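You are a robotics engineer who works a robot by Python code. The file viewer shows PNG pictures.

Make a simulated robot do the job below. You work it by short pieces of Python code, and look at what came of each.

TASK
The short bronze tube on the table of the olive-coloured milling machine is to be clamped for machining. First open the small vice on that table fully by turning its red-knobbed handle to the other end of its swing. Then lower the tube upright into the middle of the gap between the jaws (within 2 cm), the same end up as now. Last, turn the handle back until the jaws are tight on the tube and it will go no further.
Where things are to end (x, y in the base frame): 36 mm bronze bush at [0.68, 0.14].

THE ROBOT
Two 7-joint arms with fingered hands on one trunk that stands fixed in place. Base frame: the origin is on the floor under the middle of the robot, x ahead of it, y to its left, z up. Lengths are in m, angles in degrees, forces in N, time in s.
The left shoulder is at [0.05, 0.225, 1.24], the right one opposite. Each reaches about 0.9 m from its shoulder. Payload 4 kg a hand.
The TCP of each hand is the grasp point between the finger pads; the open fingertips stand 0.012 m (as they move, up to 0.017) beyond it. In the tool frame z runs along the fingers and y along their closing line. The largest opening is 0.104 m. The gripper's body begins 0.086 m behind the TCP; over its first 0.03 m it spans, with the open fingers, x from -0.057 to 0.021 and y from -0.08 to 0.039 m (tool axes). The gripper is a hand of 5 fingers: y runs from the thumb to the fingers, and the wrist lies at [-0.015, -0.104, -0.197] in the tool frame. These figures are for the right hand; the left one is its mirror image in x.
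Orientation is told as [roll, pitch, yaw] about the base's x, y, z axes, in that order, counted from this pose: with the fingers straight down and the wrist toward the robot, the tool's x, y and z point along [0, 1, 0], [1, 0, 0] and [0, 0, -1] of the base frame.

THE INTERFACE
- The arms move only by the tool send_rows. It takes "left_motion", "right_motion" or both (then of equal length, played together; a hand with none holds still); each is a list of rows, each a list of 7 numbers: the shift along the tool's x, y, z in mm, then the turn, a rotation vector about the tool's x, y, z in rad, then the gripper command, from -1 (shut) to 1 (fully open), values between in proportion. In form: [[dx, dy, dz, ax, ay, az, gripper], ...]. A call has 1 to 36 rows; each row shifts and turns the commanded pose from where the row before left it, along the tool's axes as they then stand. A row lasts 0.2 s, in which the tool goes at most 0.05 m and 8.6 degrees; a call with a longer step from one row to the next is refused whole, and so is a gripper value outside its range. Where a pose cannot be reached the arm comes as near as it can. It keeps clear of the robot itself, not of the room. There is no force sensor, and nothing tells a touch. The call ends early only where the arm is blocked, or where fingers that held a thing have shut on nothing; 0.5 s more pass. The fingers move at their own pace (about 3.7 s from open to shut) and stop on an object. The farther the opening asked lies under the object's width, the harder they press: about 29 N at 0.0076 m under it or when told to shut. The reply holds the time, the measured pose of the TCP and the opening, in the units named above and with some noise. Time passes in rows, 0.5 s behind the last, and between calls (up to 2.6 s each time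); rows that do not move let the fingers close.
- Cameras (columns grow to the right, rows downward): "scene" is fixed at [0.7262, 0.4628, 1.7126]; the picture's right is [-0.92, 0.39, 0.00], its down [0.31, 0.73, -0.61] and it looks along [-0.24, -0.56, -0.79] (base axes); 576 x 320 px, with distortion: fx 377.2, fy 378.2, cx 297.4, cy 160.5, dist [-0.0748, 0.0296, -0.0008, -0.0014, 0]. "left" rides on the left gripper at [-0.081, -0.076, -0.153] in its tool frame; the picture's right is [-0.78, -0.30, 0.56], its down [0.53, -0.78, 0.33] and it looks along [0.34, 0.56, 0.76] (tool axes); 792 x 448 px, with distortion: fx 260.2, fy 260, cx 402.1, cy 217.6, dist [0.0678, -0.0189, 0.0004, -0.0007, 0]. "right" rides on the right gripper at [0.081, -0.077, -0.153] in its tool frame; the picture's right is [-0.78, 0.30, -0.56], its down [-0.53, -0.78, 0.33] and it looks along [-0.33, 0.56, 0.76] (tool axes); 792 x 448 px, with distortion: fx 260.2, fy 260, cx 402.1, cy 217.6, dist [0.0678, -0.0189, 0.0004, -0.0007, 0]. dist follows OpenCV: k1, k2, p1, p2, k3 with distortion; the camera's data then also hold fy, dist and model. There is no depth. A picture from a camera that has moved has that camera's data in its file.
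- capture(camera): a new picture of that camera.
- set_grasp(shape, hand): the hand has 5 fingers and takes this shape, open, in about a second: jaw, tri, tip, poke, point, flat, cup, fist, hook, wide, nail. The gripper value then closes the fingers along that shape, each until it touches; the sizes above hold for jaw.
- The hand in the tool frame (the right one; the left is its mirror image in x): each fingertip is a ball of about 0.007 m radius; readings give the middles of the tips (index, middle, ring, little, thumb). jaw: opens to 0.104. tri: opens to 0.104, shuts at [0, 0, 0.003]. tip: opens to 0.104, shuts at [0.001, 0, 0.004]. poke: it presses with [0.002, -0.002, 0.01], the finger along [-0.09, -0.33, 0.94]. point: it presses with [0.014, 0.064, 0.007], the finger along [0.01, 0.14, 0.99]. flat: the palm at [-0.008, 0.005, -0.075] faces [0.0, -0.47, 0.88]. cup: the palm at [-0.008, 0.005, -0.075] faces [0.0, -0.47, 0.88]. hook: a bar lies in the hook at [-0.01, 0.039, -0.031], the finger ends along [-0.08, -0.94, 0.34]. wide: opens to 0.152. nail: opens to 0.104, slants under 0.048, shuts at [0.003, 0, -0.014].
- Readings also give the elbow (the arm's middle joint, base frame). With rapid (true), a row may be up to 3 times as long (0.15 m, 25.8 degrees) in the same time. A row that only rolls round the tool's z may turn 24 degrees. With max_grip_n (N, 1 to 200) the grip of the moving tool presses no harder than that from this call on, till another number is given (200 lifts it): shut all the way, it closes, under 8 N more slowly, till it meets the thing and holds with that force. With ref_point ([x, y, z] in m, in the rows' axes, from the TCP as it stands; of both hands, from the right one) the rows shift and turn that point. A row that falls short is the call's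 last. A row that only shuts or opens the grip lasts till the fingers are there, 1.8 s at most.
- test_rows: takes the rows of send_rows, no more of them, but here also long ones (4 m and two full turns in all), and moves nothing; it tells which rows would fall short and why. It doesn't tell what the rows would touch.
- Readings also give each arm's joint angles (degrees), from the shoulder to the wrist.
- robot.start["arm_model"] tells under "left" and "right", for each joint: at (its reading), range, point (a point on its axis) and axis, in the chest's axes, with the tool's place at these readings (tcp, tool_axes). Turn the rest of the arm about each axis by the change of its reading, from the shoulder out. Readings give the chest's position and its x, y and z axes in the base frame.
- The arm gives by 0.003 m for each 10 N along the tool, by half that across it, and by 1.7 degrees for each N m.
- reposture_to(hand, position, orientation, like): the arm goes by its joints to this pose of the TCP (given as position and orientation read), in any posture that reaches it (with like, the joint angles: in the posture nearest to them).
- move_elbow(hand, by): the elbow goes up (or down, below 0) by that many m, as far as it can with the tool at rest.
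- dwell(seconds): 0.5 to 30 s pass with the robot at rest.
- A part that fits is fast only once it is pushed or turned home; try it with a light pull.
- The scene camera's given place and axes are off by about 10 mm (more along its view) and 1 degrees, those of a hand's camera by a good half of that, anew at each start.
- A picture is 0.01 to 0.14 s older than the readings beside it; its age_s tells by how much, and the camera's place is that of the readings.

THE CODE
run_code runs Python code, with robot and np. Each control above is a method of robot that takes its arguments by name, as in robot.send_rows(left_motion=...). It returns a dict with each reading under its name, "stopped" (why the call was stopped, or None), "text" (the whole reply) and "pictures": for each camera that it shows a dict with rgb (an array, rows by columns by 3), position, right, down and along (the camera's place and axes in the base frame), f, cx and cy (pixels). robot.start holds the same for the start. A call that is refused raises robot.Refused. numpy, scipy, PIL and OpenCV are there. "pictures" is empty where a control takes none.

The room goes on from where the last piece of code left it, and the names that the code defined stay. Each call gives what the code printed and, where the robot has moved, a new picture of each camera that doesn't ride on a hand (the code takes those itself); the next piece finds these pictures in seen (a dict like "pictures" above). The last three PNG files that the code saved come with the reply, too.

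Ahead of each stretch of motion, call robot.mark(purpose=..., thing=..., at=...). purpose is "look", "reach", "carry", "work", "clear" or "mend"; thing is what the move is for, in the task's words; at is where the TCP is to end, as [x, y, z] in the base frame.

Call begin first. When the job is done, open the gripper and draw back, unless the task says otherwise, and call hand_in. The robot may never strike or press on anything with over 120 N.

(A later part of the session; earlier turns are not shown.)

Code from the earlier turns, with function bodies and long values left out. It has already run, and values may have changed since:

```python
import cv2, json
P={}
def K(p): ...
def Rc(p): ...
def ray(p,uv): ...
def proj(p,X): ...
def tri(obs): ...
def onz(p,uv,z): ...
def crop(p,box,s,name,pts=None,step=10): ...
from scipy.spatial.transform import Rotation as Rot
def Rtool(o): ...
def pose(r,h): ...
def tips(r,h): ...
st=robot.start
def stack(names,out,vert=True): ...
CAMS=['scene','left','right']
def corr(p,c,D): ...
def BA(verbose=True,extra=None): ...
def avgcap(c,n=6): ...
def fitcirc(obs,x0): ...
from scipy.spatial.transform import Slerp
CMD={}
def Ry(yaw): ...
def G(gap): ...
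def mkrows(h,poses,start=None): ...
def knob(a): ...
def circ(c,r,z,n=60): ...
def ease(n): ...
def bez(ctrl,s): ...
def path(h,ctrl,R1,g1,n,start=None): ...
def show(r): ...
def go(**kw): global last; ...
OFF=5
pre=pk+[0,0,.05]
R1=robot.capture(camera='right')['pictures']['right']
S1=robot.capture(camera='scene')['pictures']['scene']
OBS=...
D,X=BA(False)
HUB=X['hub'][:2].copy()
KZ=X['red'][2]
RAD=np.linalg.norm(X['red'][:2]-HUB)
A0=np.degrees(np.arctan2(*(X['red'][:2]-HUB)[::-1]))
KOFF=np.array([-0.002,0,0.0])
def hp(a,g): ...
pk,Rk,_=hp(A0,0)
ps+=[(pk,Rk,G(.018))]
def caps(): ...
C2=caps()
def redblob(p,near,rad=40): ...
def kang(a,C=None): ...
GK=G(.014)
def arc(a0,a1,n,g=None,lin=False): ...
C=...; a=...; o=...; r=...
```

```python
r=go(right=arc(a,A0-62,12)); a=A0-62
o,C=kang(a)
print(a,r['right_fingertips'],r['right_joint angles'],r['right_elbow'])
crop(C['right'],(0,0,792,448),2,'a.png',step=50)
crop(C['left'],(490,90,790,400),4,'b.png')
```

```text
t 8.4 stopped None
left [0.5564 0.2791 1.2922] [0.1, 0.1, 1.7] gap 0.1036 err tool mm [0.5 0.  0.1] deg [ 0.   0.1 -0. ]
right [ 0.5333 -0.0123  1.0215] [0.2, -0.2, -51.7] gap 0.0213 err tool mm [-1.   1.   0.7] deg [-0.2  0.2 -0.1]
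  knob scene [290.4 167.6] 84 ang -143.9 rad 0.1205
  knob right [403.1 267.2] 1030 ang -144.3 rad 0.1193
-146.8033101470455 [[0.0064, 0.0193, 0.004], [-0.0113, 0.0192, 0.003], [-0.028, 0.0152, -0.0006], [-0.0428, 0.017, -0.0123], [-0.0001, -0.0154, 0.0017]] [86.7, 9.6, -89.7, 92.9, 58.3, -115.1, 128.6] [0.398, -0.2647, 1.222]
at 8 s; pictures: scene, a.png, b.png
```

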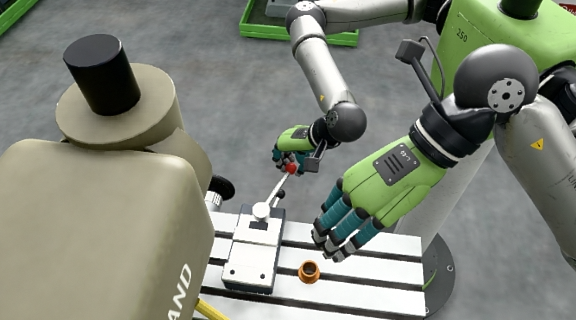

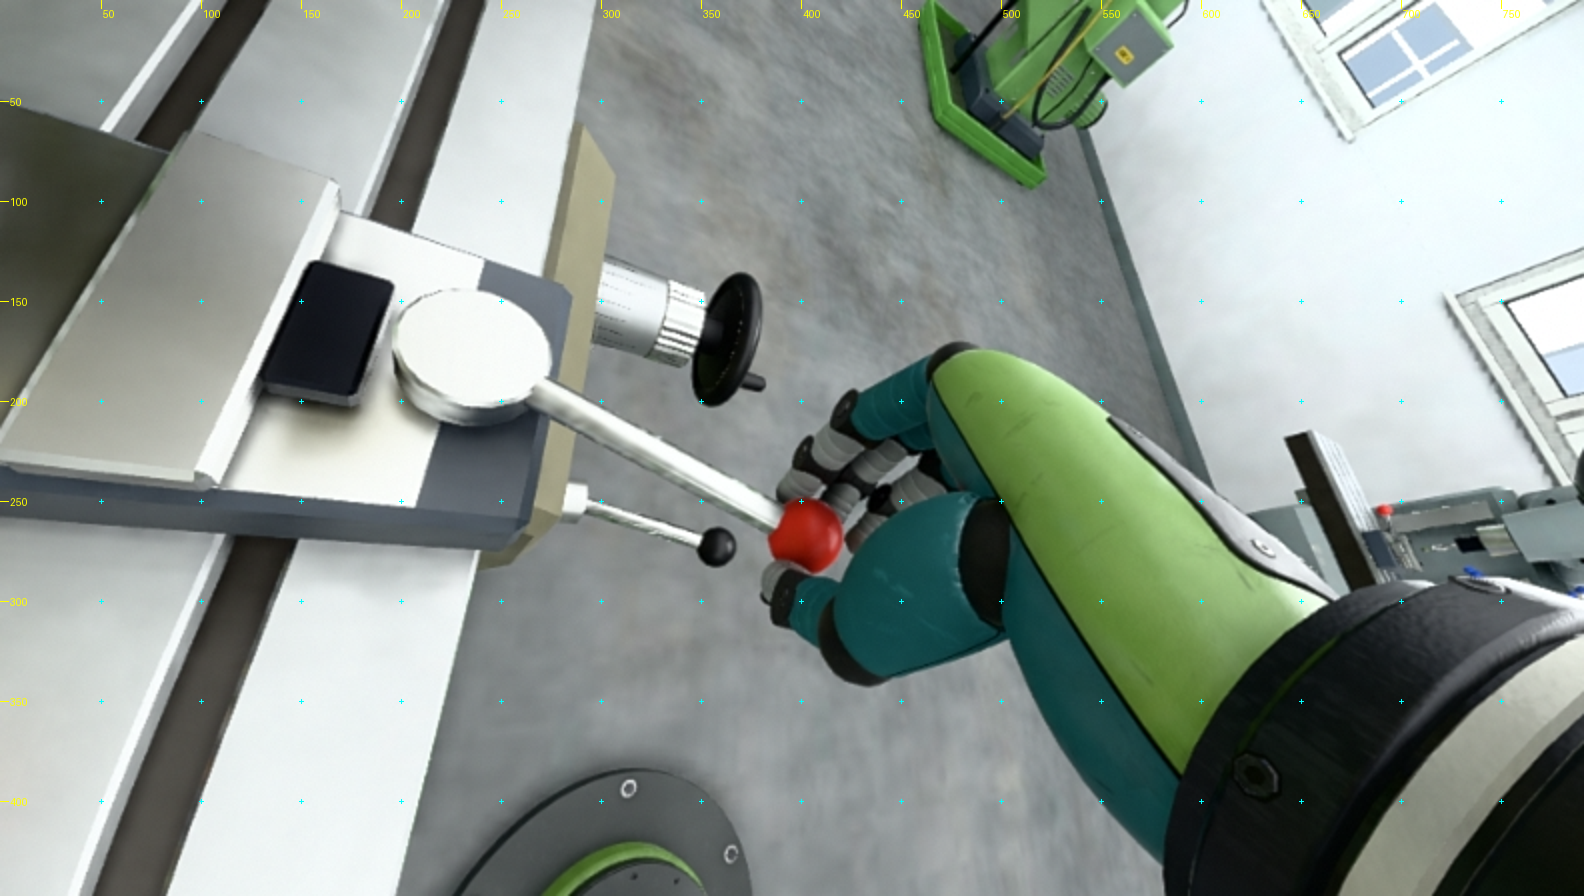

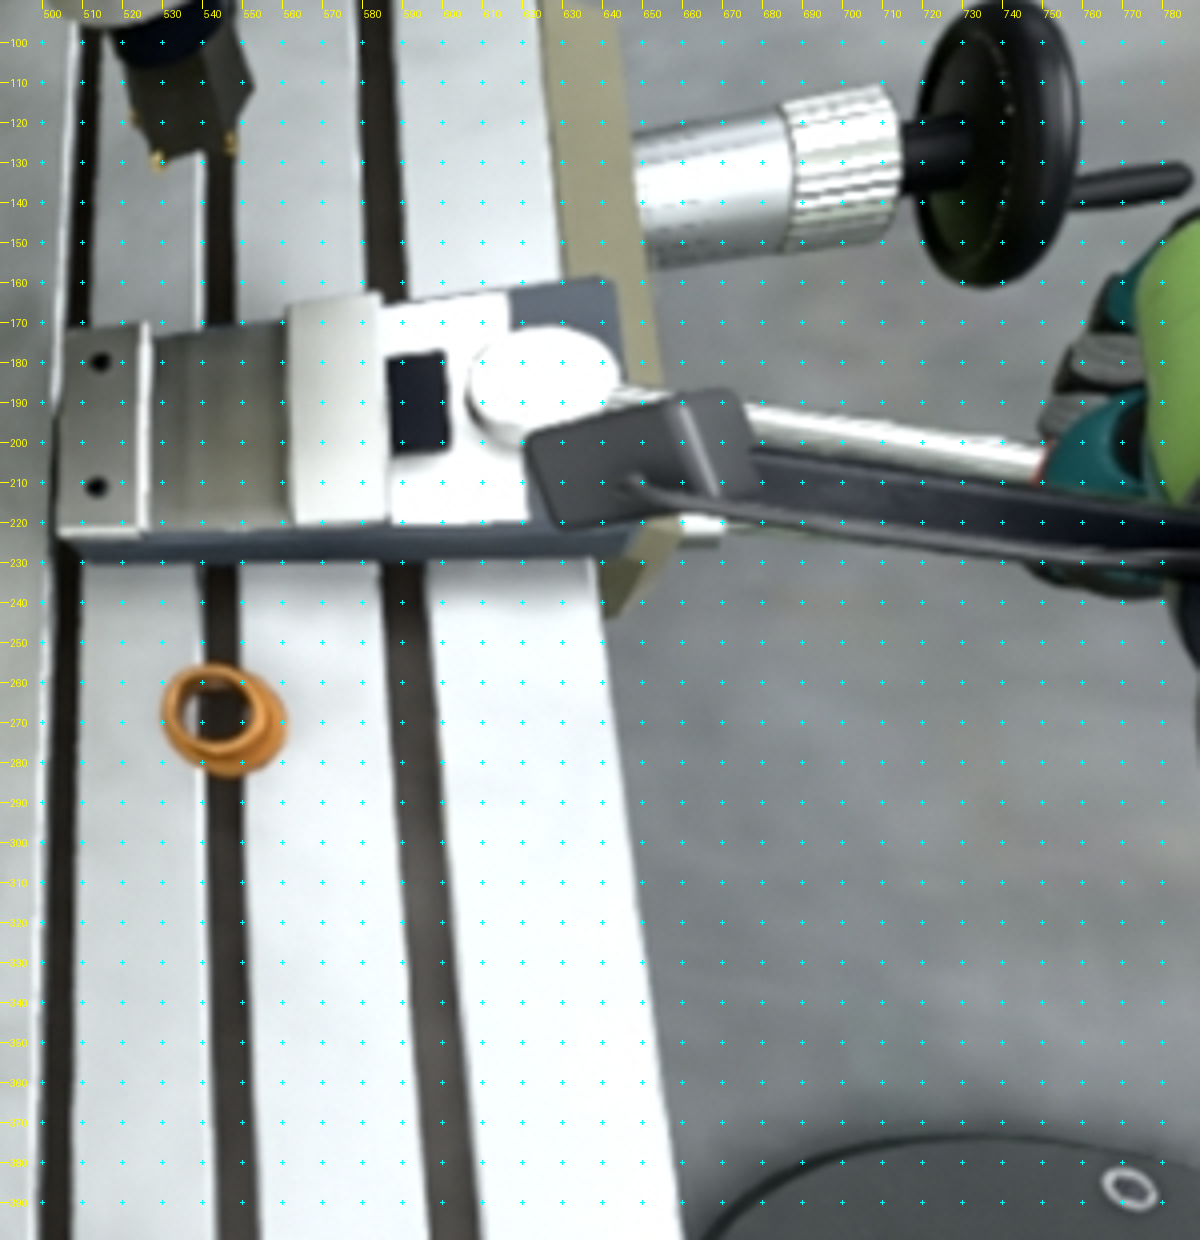

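```python
r=go(right=arc(a,A0-75,4)); a=A0-75
o,C=kang(a)
print(a,r['right_fingertips'],r['right_joint angles'],r['right_elbow'])
crop(C['right'],(0,0,792,448),2,'a.png',step=50)
crop(C['scene'],(190,120,350,300),6,'b.png')
```

```text
t 9.6 stopped None
left [0.5564 0.2791 1.2922] [0.1, 0.1, 1.7] gap 0.1036 err tool mm [0.5 0.  0.1] deg [ 0.   0.1 -0. ]
right [0.5215 0.0138 1.0213] [0.2, -0.1, -65.1] gap 0.0212 err tool mm [ 0.4 -0.7  0.9] deg [-0.1  0.2  0.3]
  knob scene [297.3 172.8] 33 ang -154.2 rad 0.1183
  knob right [402.8 267.3] 1022 ang -158.1 rad 0.1199
-159.8033101470455 [[0.0064, 0.0193, 0.004], [-0.0113, 0.0192, 0.003], [-0.028, 0.0152, -0.0006], [-0.0428, 0.017, -0.0123], [-0.0001, -0.0154, 0.0017]] [92.0, 2.6, -95.8, 85.3, 71.3, -115.3, 143.8] [0.3981, -0.2209, 1.2509]
at 10 s; pictures: scene, a.png, b.png
```

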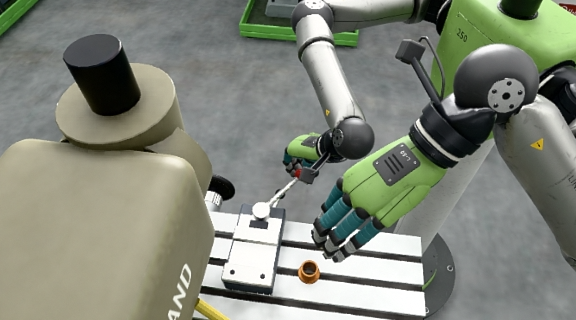

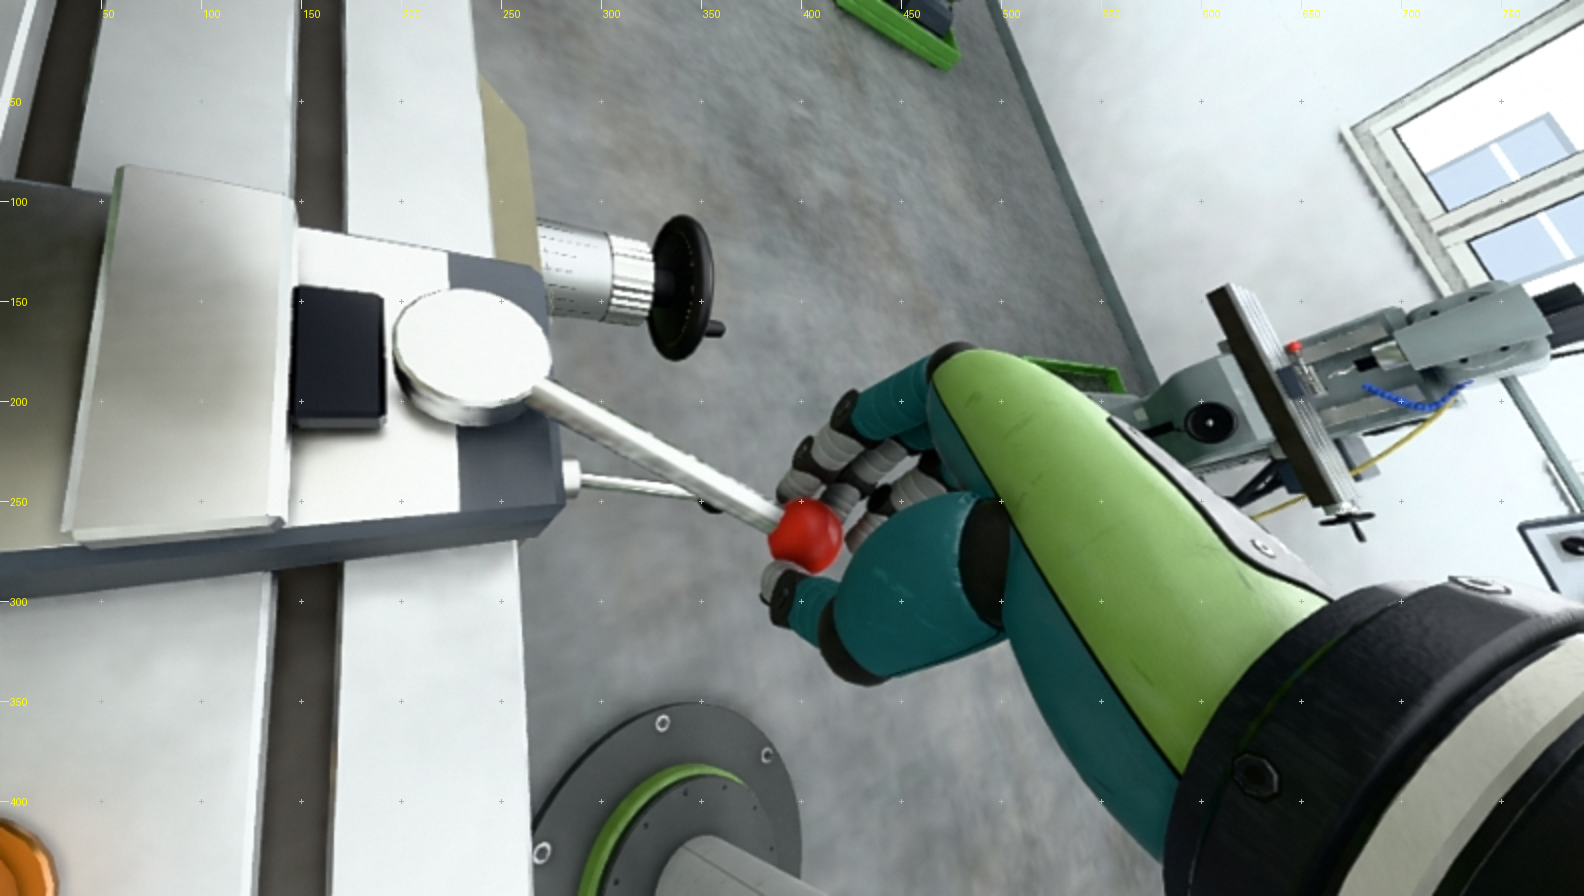

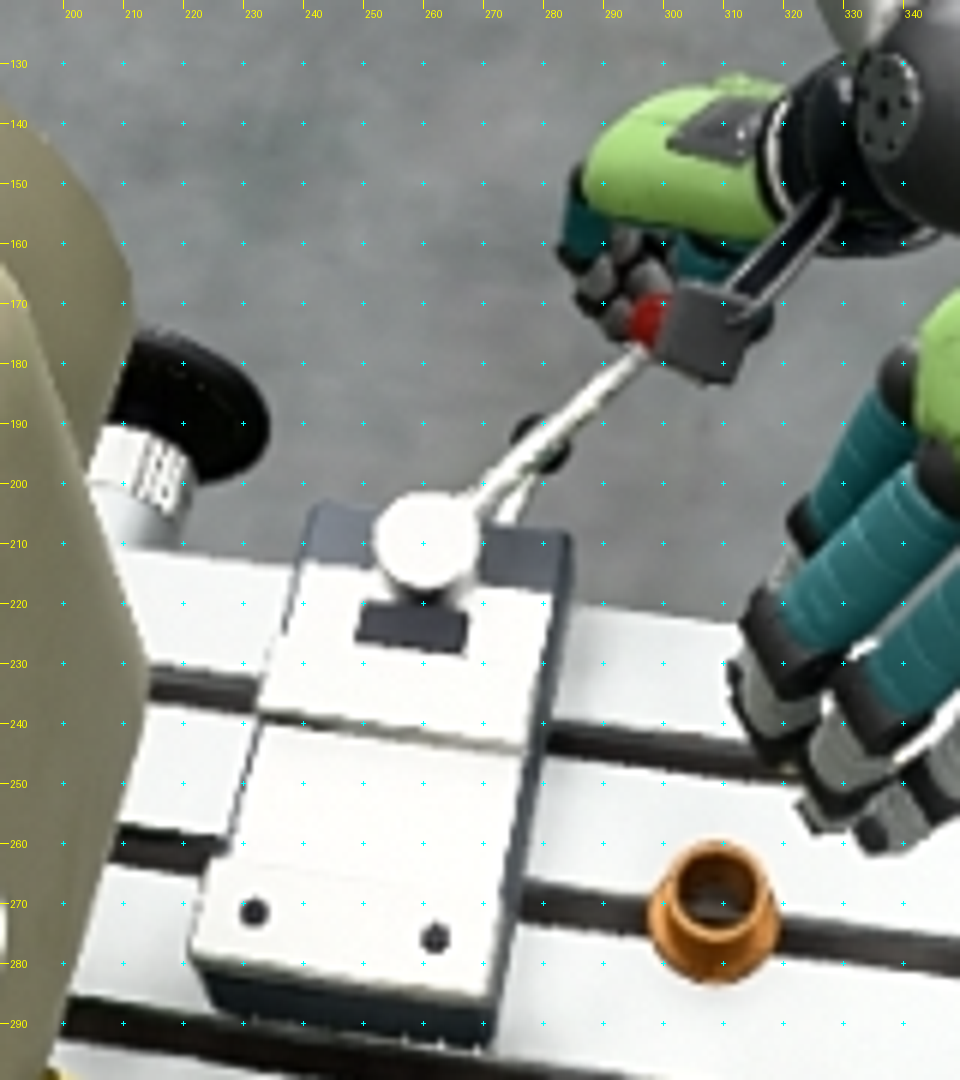

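```python
robot.mark(purpose='work',thing='red-knobbed handle of the vice (open it fully)',at=hp(A0-95,0)[0].tolist())
print(robot.test_rows(right_motion=mkrows('right',arc(a,A0-110,7,lin=True)))['text'])
for i in range(4):
    r=go(right=arc(a,a-7,2,lin=True)); a-=7
    o,C=kang(a); ft=np.array(r['right_fingertips'])
    print(a,ft[[0,1,4]].tolist(),r['right_joint angles'],r['right_elbow'])
    if r['stopped'] or ft[:2,1].mean()>0.0203 or o['right']-a>3.6: break
crop(C['right'],(0,0,792,448),2,'a.png',step=50)
crop(C['scene'],(190,120,370,300),6,'b.png')
```

```text
every row is in reach
right fingertips at the last pose, as now bent (base frame): [[0.521, 0.065, 1.018], [0.505, 0.068, 1.019], [0.49, 0.074, 1.022], [0.473, 0.075, 1.034], [0.521, 0.099, 1.02]]
t 10.5 stopped None
left [0.5563 0.279  1.2922] [0.1, 0.1, 1.7] gap 0.1036 err tool mm [ 0.4 -0.1  0.2] deg [ 0.   0.1 -0. ]
right [0.5168 0.0266 1.0231] [0.1, -0.1, -71.9] gap 0.0207 err tool mm [-0.6  0.1 -0.9] deg [-0.1  0.1  0.1]
  knob right [402.3 267.9] 1052 ang -165.6 rad 0.1191
-166.8033101470455 [[0.0064, 0.0193, 0.004], [-0.0113, 0.0192, 0.003], [-0.0001, -0.0154, 0.0017]] [93.9, -1.1, -98.3, 80.5, 77.4, -115.1, 150.1] [0.3965, -0.1946, 1.2616]
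t 11.5 stopped None
left [0.5576 0.2768 1.294 ] [0.0, 0.1, 1.8] gap 0.1036 err tool mm [-1.8  1.1 -1.7] deg [ 0.  -0.  -0.1]
right [0.5181 0.0339 1.021 ] [0.1, -0.5, -79.1] gap 0.0231 err tool mm [1.7 7.7 1.2] deg [-0.5  0.1  0.3]
  knob scene [302.4 174.2] 4 ang -159.5 rad 0.1237
  knob right [406.7 259.9] 975 ang -165.8 rad 0.1187
-173.8033101470455 [[0.0072, 0.0242, 0.0052], [-0.0111, 0.0261, 0.0047], [-0.0019, -0.0074, -0.0008]] [95.1, -4.4, -100.5, 75.0, 82.7, -115.4, 155.2] [0.3957, -0.1775, 1.2686]
at 11 s; pictures: scene, a.png, b.png
```

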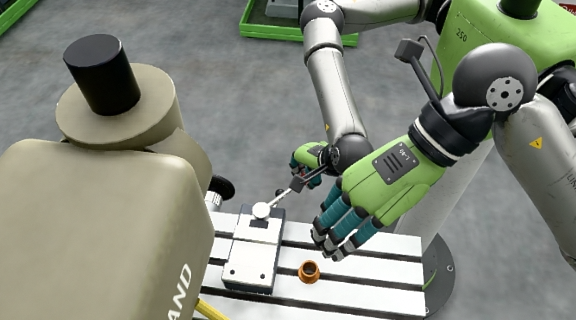

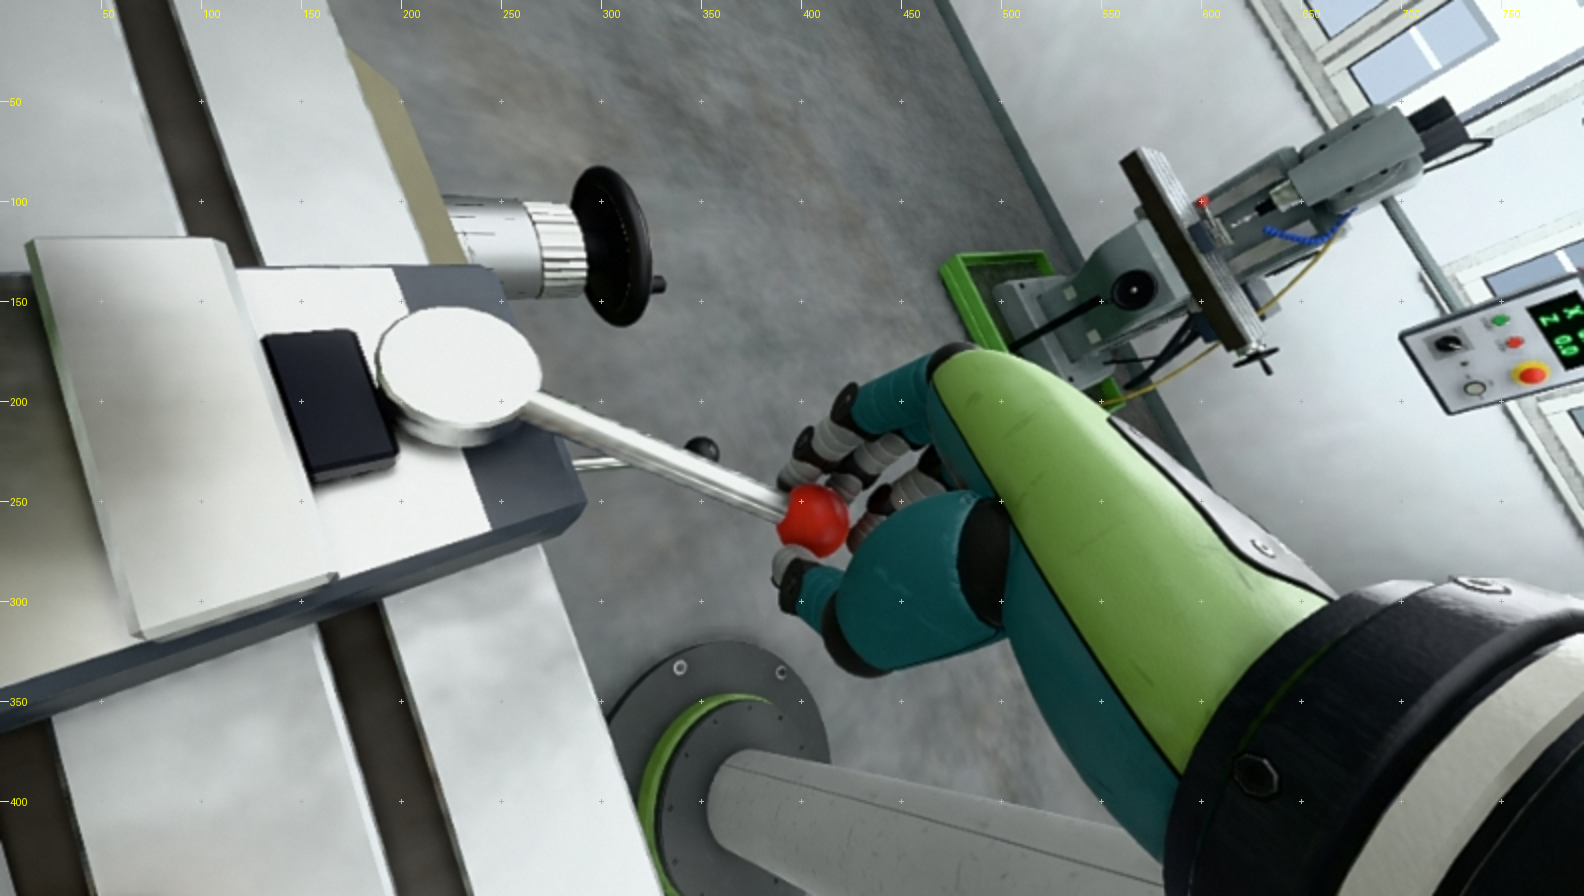

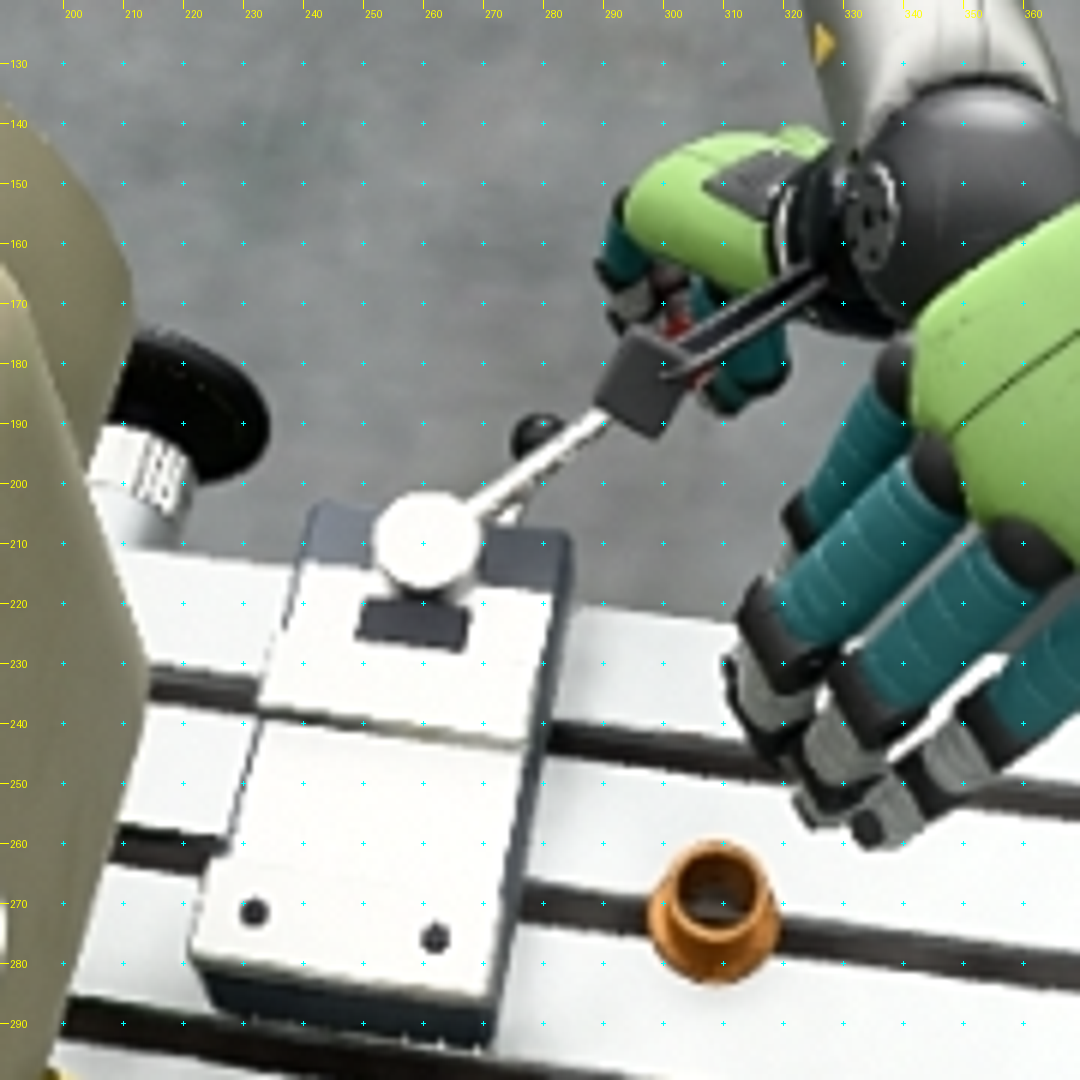

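```python
print(r['chest position'],r['chest axes'])
AO=-165.3
def campic(h,p,R):
    p0,Rt=pose(st,h); q=dict(P[h]); M=R@Rt.T
    q['position']=p+M@(P[h]['position']-p0)
    for k in ['right','down','along']: q[k]=M@P[h][k]
    return corr(q,h,D)
park=np.array([.515,-.07,1.09]); Rp=Ry(-15)
print(proj(campic('right',park,Rp),[[.68,.14,1.0],[.583,.203,.97]]))
robot.mark(purpose='clear',thing='red-knobbed handle of the vice',at=park.tolist())
GO=G(.052)
ps=[hp(-169.5,G(.02)),hp(-166.5,G(.03)),hp(-166.5,GO)]
s0=ps[-1]
ps+=path('right',[s0[0]+[0,0,.075],s0[0]+[0,-.01,.075],park],Rp,GO,12,start=s0)
# keep the yaw until the fingertips are above the knob
sl=Slerp([0,1],Rot.from_matrix([s0[1],Rp])); w=np.r_[0,0,ease(10)*0.5+np.arange(1,11)/20]
ps=ps[:3]+[(p,sl(min(t,1)).as_matrix(),g) for (p,_,g),t in zip(ps[3:],w)]
print(np.round(np.array(mkrows('right',ps)),3))
t=robot.test_rows(right_motion=mkrows('right',ps));print(t['text'])
if 'every row' in t['text']:
    r=go(right=ps)
    o,C=kang(AO); C3=C; r3=r
    print(r['chest position'],r['chest axes'])
    crop(C['right'],(0,0,792,448),2,'a.png',step=50)
    crop(C['scene'],(200,150,350,300),7,'b.png')
    crop(C['left'],(490,130,790,300),5,'c.png')
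```

```text
[0.0007, -0.0012, 1.2397] [[1.0, -0.0002, -0.0004], [0.0002, 1.0, 0.0009], [0.0004, -0.0009, 1.0]]
[[146.1618  48.5404]
 [-38.4037 118.9907]]
[[ -0.454   8.862   0.      0.      0.     -0.075  -0.615]
 [ -0.387   6.175   0.      0.      0.     -0.052  -0.423]
 [  0.      0.      0.      0.      0.      0.      0.   ]
 [ -0.006   0.018  -5.365   0.      0.      0.      0.   ]
 [ -0.048   0.142  -9.289   0.      0.      0.      0.   ]
 [ -0.191   0.553 -12.416   0.      0.     -0.072   0.   ]
 [ -0.732   1.689 -14.663   0.      0.     -0.09    0.   ]
 [ -2.68    4.865 -15.287   0.      0.     -0.103   0.   ]
 [ -7.562  10.812 -10.437   0.      0.     -0.112   0.   ]
 [-11.136  12.578  -3.09    0.      0.     -0.116   0.   ]
 [-12.201  10.884  -0.117   0.      0.     -0.116   0.   ]
 [-12.093   8.474   0.769   0.      0.     -0.112   0.   ]
 [-10.887   5.93    0.914   0.      0.     -0.103   0.   ]
 [ -8.546   3.567   0.752   0.      0.     -0.09    0.   ]
 [ -5.099   1.608   0.445   0.      0.     -0.072   0.   ]]
every row is in reach
right fingertips at the last pose, as now bent (base frame): [[0.54, -0.069, 1.086], [0.537, -0.087, 1.085], [0.523, -0.1, 1.09], [0.52, -0.116, 1.101], [0.507, -0.069, 1.09]]
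t 15.8 stopped None
left [0.5572 0.2783 1.2923] [-0.1, 0.0, 1.7] gap 0.1036 err tool mm [-0.3  0.8  0. ] deg [-0.1 -0.1  0. ]
right [ 0.5158 -0.0691  1.0903] [0.1, -0.3, -15.4] gap 0.0527 err tool mm [ 1.1  0.5 -0.3] deg [-0.3  0.1  0.4]
  knob scene [304.7 178.6] 91 ang -165.4 rad 0.1196
  knob left [740.7 239.8] 802 ang -164.0 rad 0.1215
  knob right [240.9 261. ] 1343 ang -165.3 rad 0.1200
[-0.0005, 0.0003, 1.2396] [[1.0, 0.0, 0.0], [0.0, 1.0, -0.0001], [0.0, 0.0001, 1.0]]
at 16 s; pictures: scene, a.png, b.png, c.png
```

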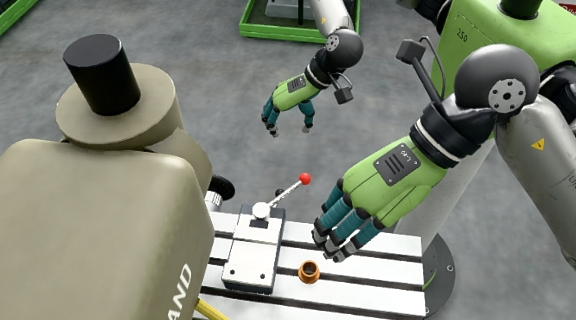

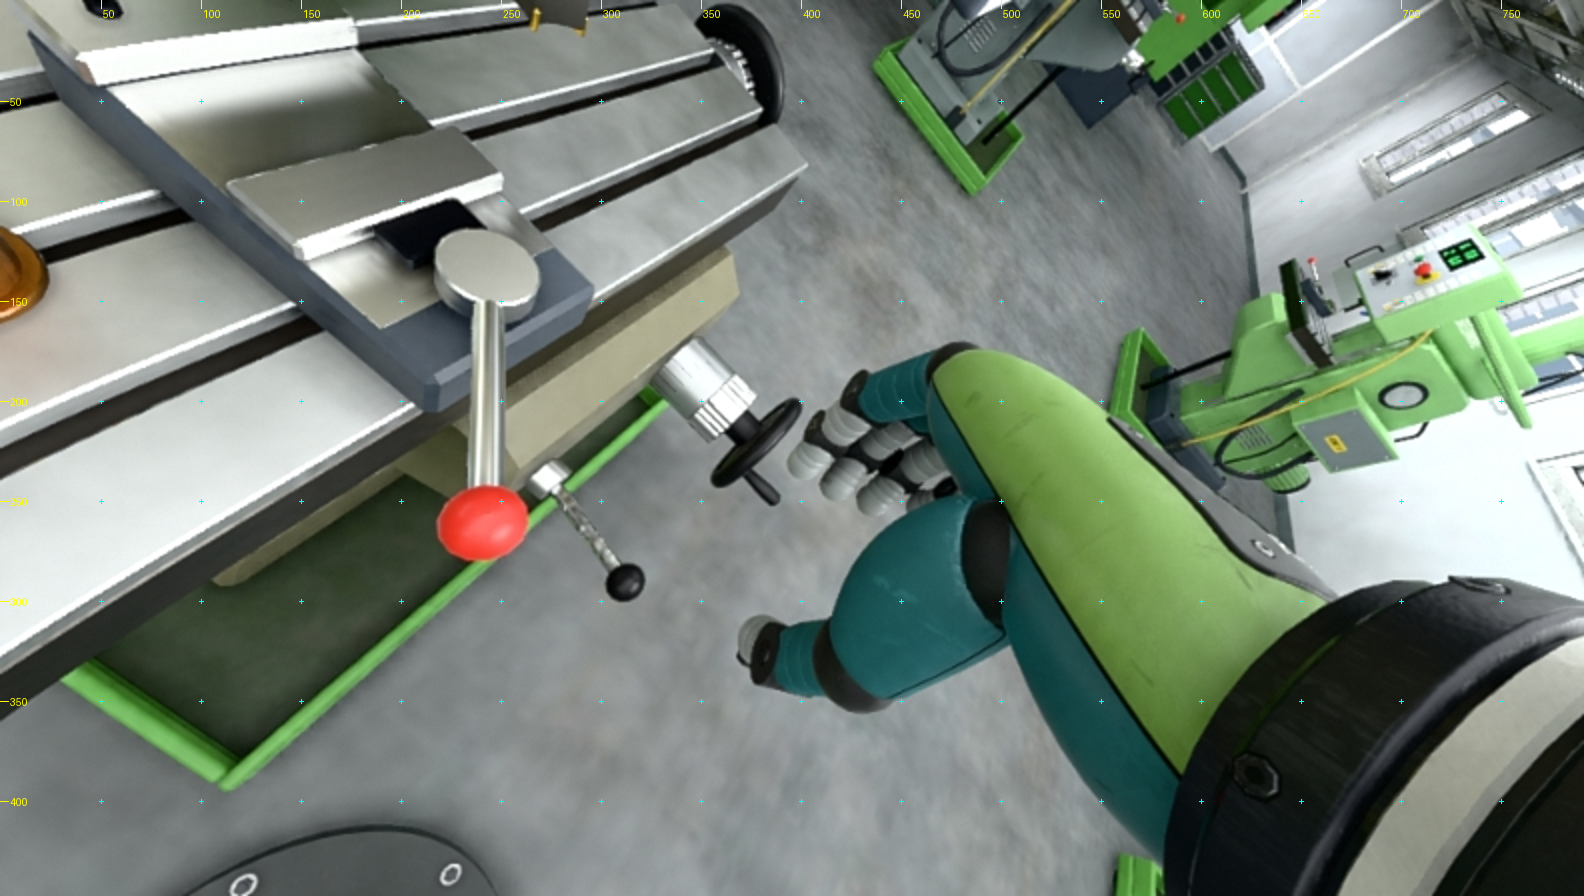

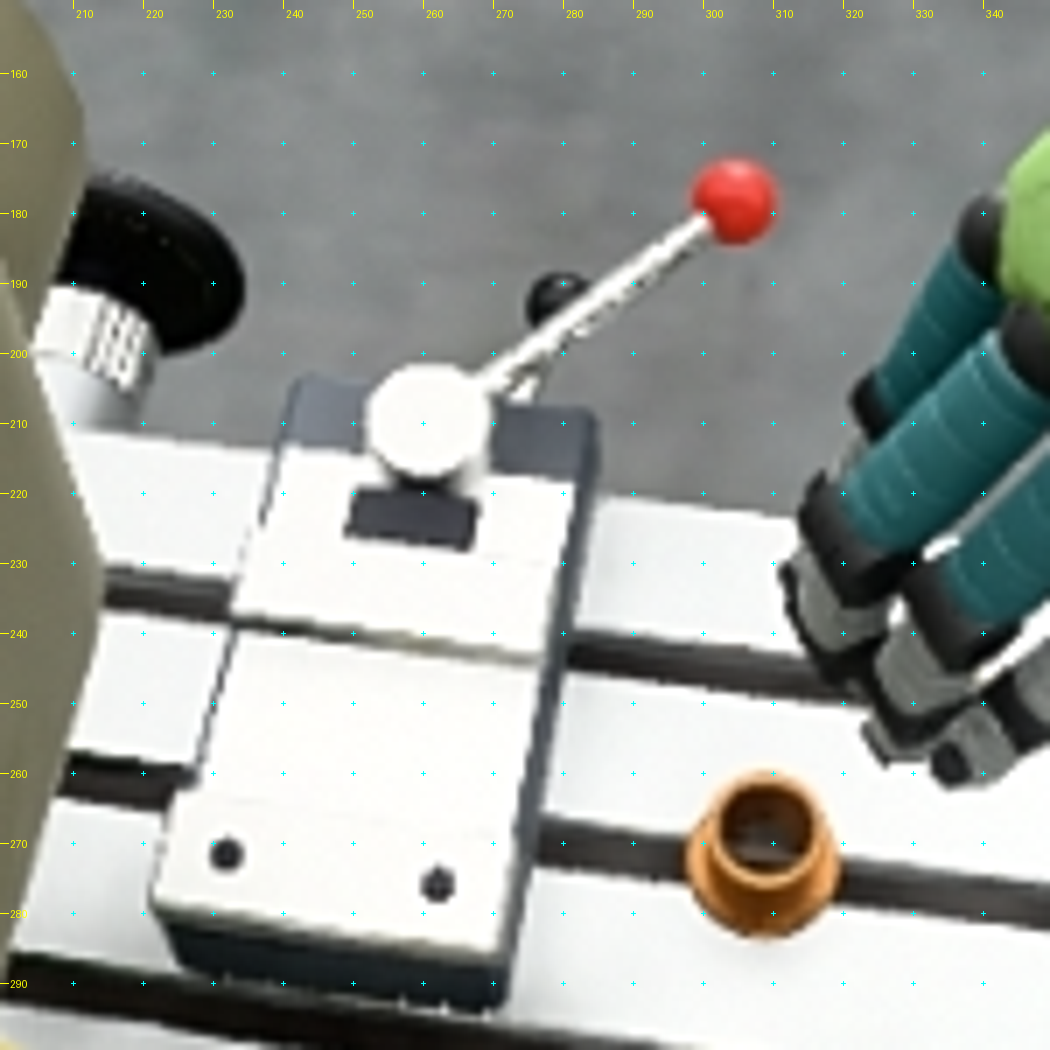

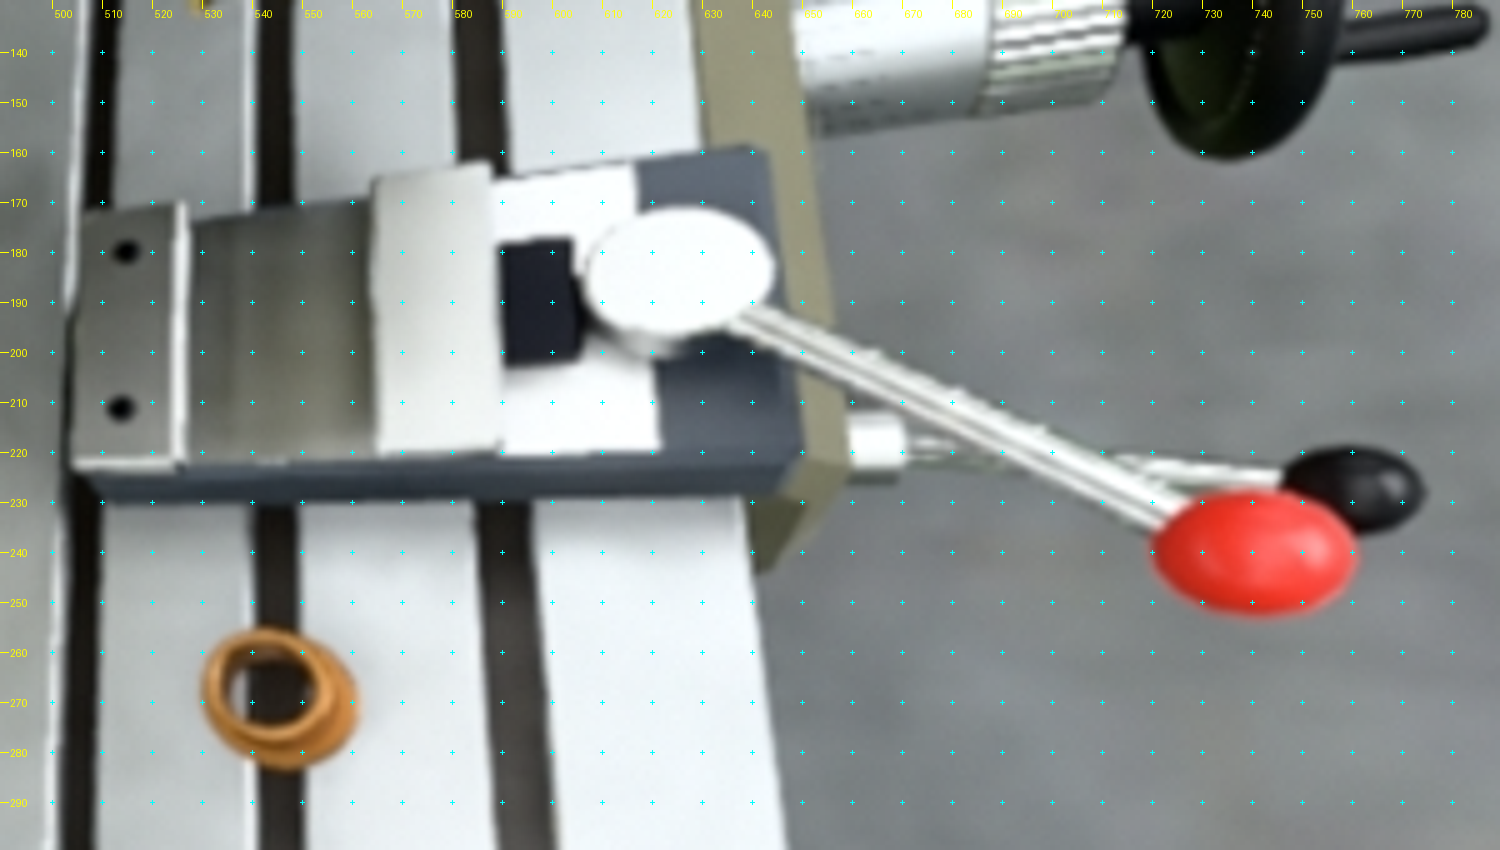

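```python
U=np.array([np.cos(np.radians(-29.9)),np.sin(np.radians(-29.9)),0]);V=np.array([-U[1],U[0],0])
def uvz(p): return np.array([p@U,p@V,p[2]])
c3={c:corr(C3[c],c,D) for c in CAMS}
for n,ob in dict(mj_far=dict(scene=(232.6,237.2),left=(564,165.2),right=(228,61)),mj_near=dict(scene=(276.5,243),left=(565.5,220.5),right=(113.5,91)),fj_near=dict(left=(524,221.3),right=(41,25.5)),fj_far=dict(left=(524.7,170),right=(176,8)),hubc=dict(scene=(260.6,209.2),left=(625.5,183.6),right=(242,134))).items():
    Y,e=tri([(c3[c],uv) for c,uv in ob.items()]);print(n,Y,uvz(Y),e)
for k in X: print(k,uvz(X[k]))
TUBE=np.array([.583,.2033,.977])
Rg=Ry(0); TOFF=np.array([.0023,0,0])
pg=np.array([*TUBE[:2],.9715])-Rg@TOFF
robot.mark(purpose='reach',thing='short bronze tube',at=pg.tolist())
pre=pg+[0,0,.055]
r=go(left=path('left',[pre+[0,0,.10],pre],Rg,G(.054),10))
C4=caps();r4=r
print(r['left_fingertips'])
pts=list(X.values())+list(tips(r,'left'))+list(circ(TUBE,.018,.977,20))+list(circ(TUBE,.0234,.952,20))
crop(C4['left'],(0,0,792,448),2,'a.png',proj(corr(C4['left'],'left',D),pts),step=50)
crop(C4['left'],(370,200,510,350),7,'b.png',proj(corr(C4['left'],'left',D),pts))
crop(C4['scene'],(250,190,400,310),7,'c.png',proj(corr(C4['scene'],'scene',D),list(tips(r,'left'))))
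```

```text
mj_far [0.7082 0.0906 1.0035] [0.5688 0.4316 1.0035] [array([-0.2, -0.5]), array([-0.7, -0.2]), array([-0.8,  1. ])]
mj_near [0.6269 0.138  1.0017] [0.4747 0.4321 1.0017] [array([ 0.6, -0.1]), array([-0.9, -1.2]), array([0.2, 1.6])]
fj_near [0.6536 0.1872 1.0059] [0.4732 0.4881 1.0059] [array([-0. , -0.5]), array([-1.4,  0.6])]
fj_far [0.7367 0.1396 1.0057] [0.569  0.4883 1.0057] [array([ 0. , -0.2]), array([-0.3,  0.1])]
hubc [0.6318 0.0541 1.01  ] [0.5207 0.3618 1.01  ] [array([ 0.6, -0.2]), array([-1.9,  0.7]), array([3. , 0.2])]
black [0.5115 0.1951 0.8215]
blk_far [0.5416 0.3989 1.0001]
blk_near [0.5026 0.3984 0.9999]
fj_backfar [0.5716 0.5201 1.0035]
fj_backnear [0.4736 0.5218 1.0037]
fj_frontfar [0.5707 0.4897 1.0037]
fj_frontnear [0.4733 0.4895 1.0037]
holeFar [0.5524 0.5061 1.004 ]
holeNear [0.4927 0.5061 1.0036]
hub [0.5215 0.3618 1.0097]
mj_far [0.5686 0.4471 1.0035]
mj_near [0.4733 0.4466 1.0035]
plate_far [0.568  0.3676 0.99  ]
plate_near [0.4759 0.3675 0.9899]
red [0.5906 0.2634 1.0222]
tc1 [0.8783 0.3471 0.9529]
tc2 [0.8786 0.3947 0.9529]
tc3 [0.8787 0.4104 0.9529]
tubetop [0.4042 0.4667 0.9768]
t 18.3 stopped None
left [0.5837 0.2024 1.0266] [0.0, 0.1, 0.3] gap 0.0509 err tool mm [ 1.4  0.7 -0.1] deg [ 0.1 -0.  -0.3]
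right [ 0.5159 -0.0691  1.0899] [0.1, -0.3, -15.5] gap 0.0527 err tool mm [1.1 0.6 0.1] deg [-0.3  0.1  0.5]
[[-0.0063, 0.0321, 0.0029], [0.0114, 0.0327, 0.004], [0.028, 0.0348, 0.0002], [0.0429, 0.0369, -0.0123], [0.0003, -0.0307, 0.0028]]
at 18 s; pictures: scene, a.png, b.png, c.png
```

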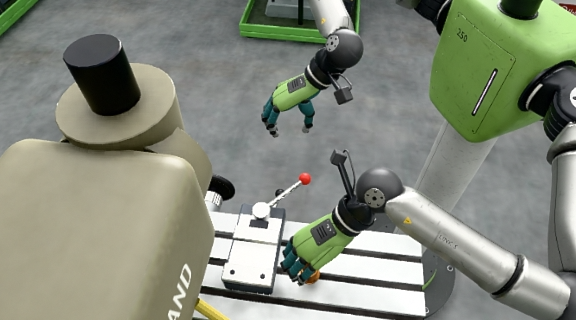

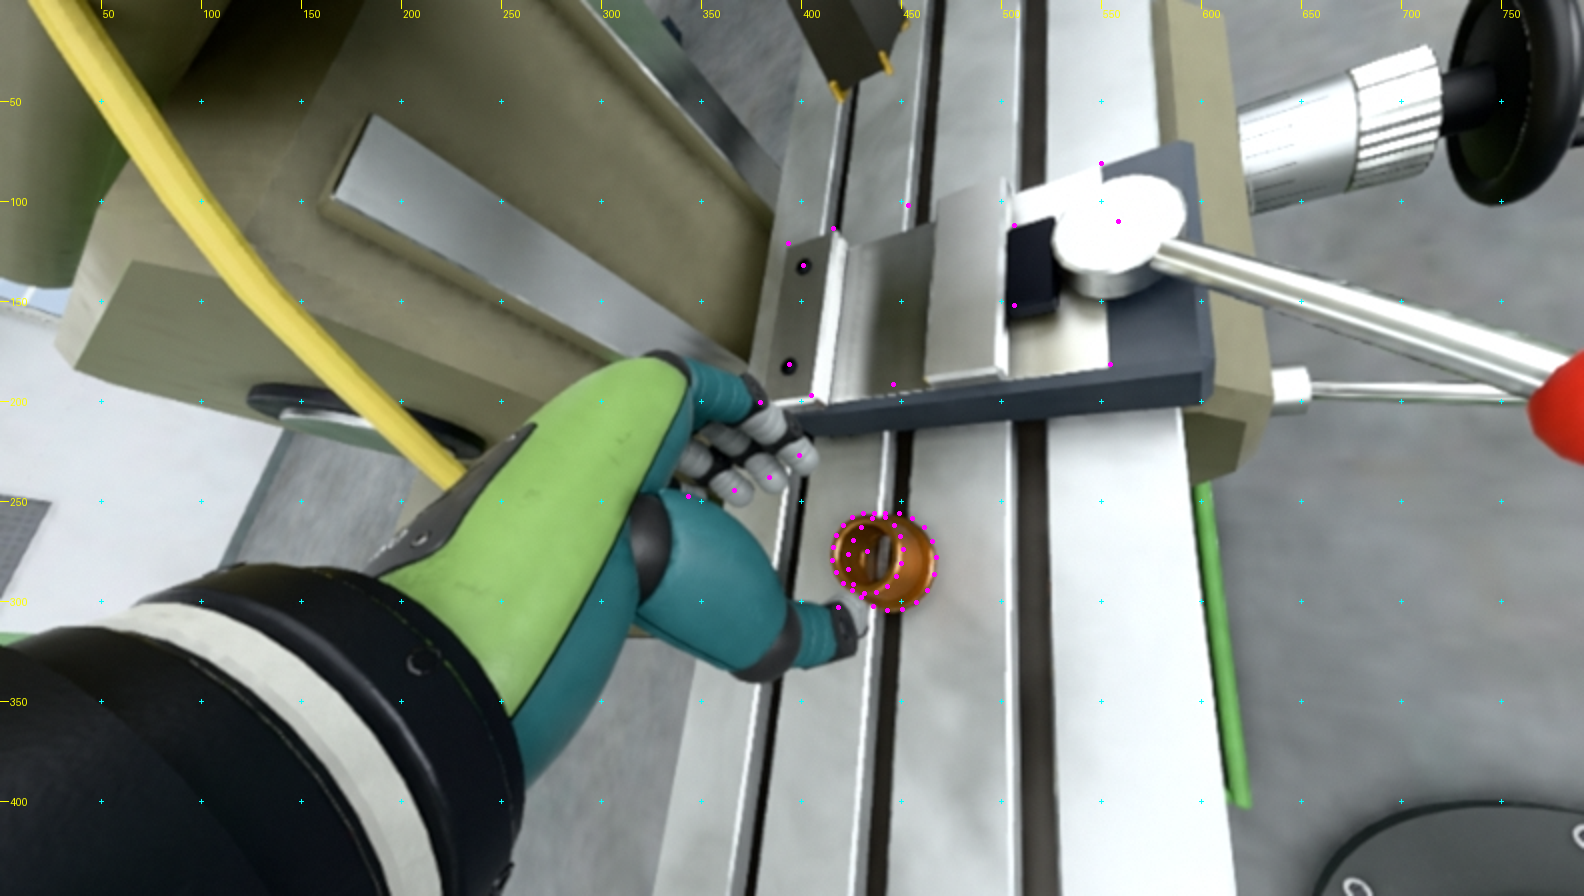

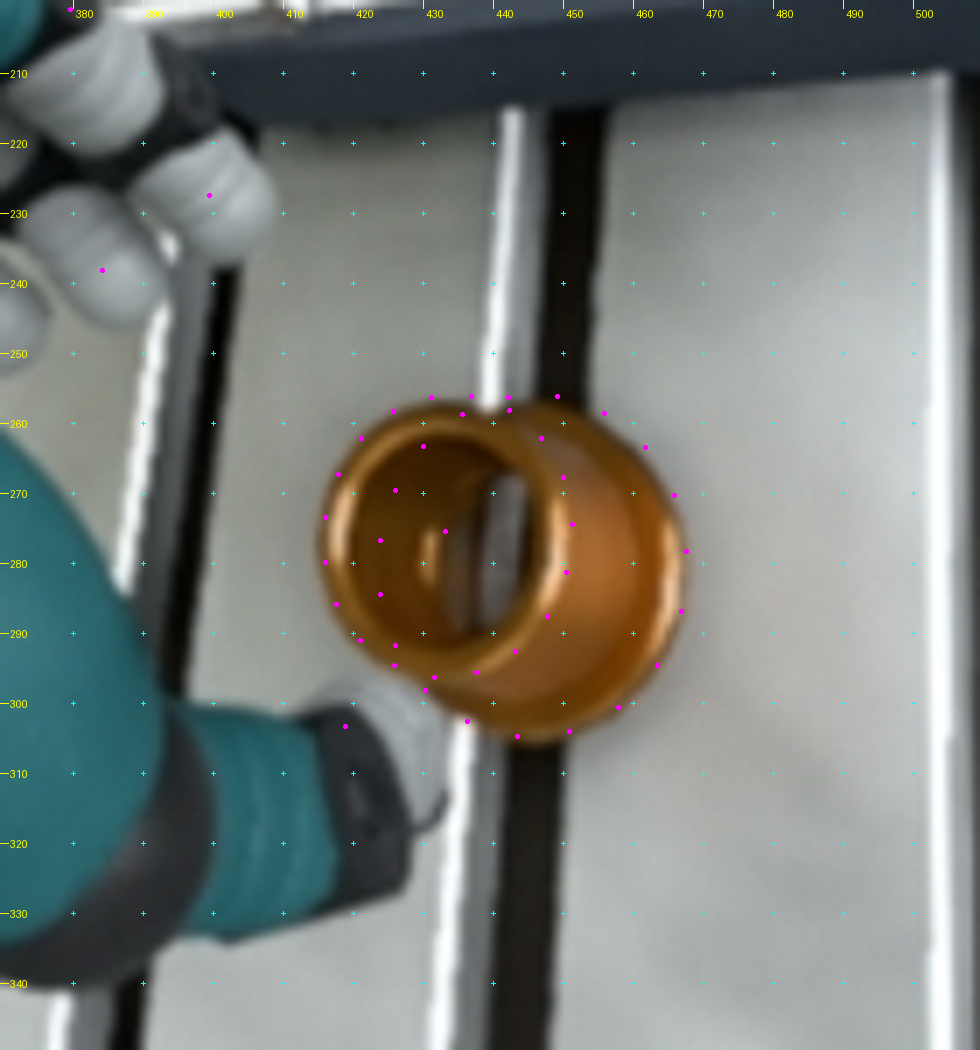

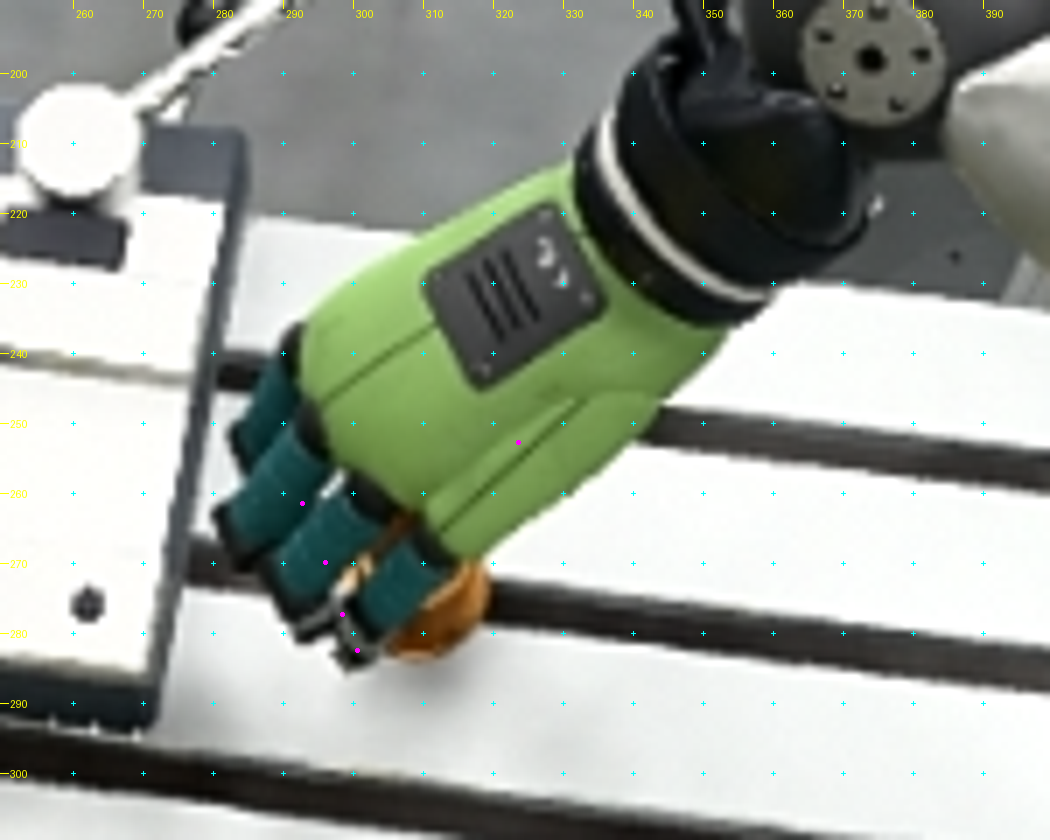

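```python
pg2=pg+np.array([-.0007,-.0005,0])
ps=path('left',[pg2],Rg,G(.054),5)+[(pg2,Rg,G(.024))]
r=go(left=ps,max_grip_n=16)
C5=caps();r5=r
print(r['left_fingertips'])
pts=list(tips(r,'left'))+list(circ(TUBE,.018,.977,20))+list(circ(TUBE,.0234,.952,20))
crop(C5['left'],(340,190,480,340),7,'b.png',proj(corr(C5['left'],'left',D),pts))
crop(C5['scene'],(250,200,400,320),7,'c.png')
crop(C5['right'],(0,0,300,200),4,'a.png')
```

```text
t 21.0 stopped None
left [0.5822 0.2007 0.9703] [0.0, 0.1, 0.3] gap 0.0261 err tool mm [ 0.2 -0.1  1.2] deg [ 0.1 -0.  -0.3]
right [ 0.5159 -0.0692  1.0899] [0.1, -0.3, -15.5] gap 0.0527 err tool mm [1.  0.7 0.1] deg [-0.3  0.1  0.5]
[[-0.0058, 0.0197, 0.0037], [0.0111, 0.022, 0.0048], [0.0267, 0.015, -0.0003], [0.043, 0.0167, -0.0126], [-0.0009, -0.0224, 0.0029]]
at 21 s; pictures: scene, b.png, c.png, a.png
```

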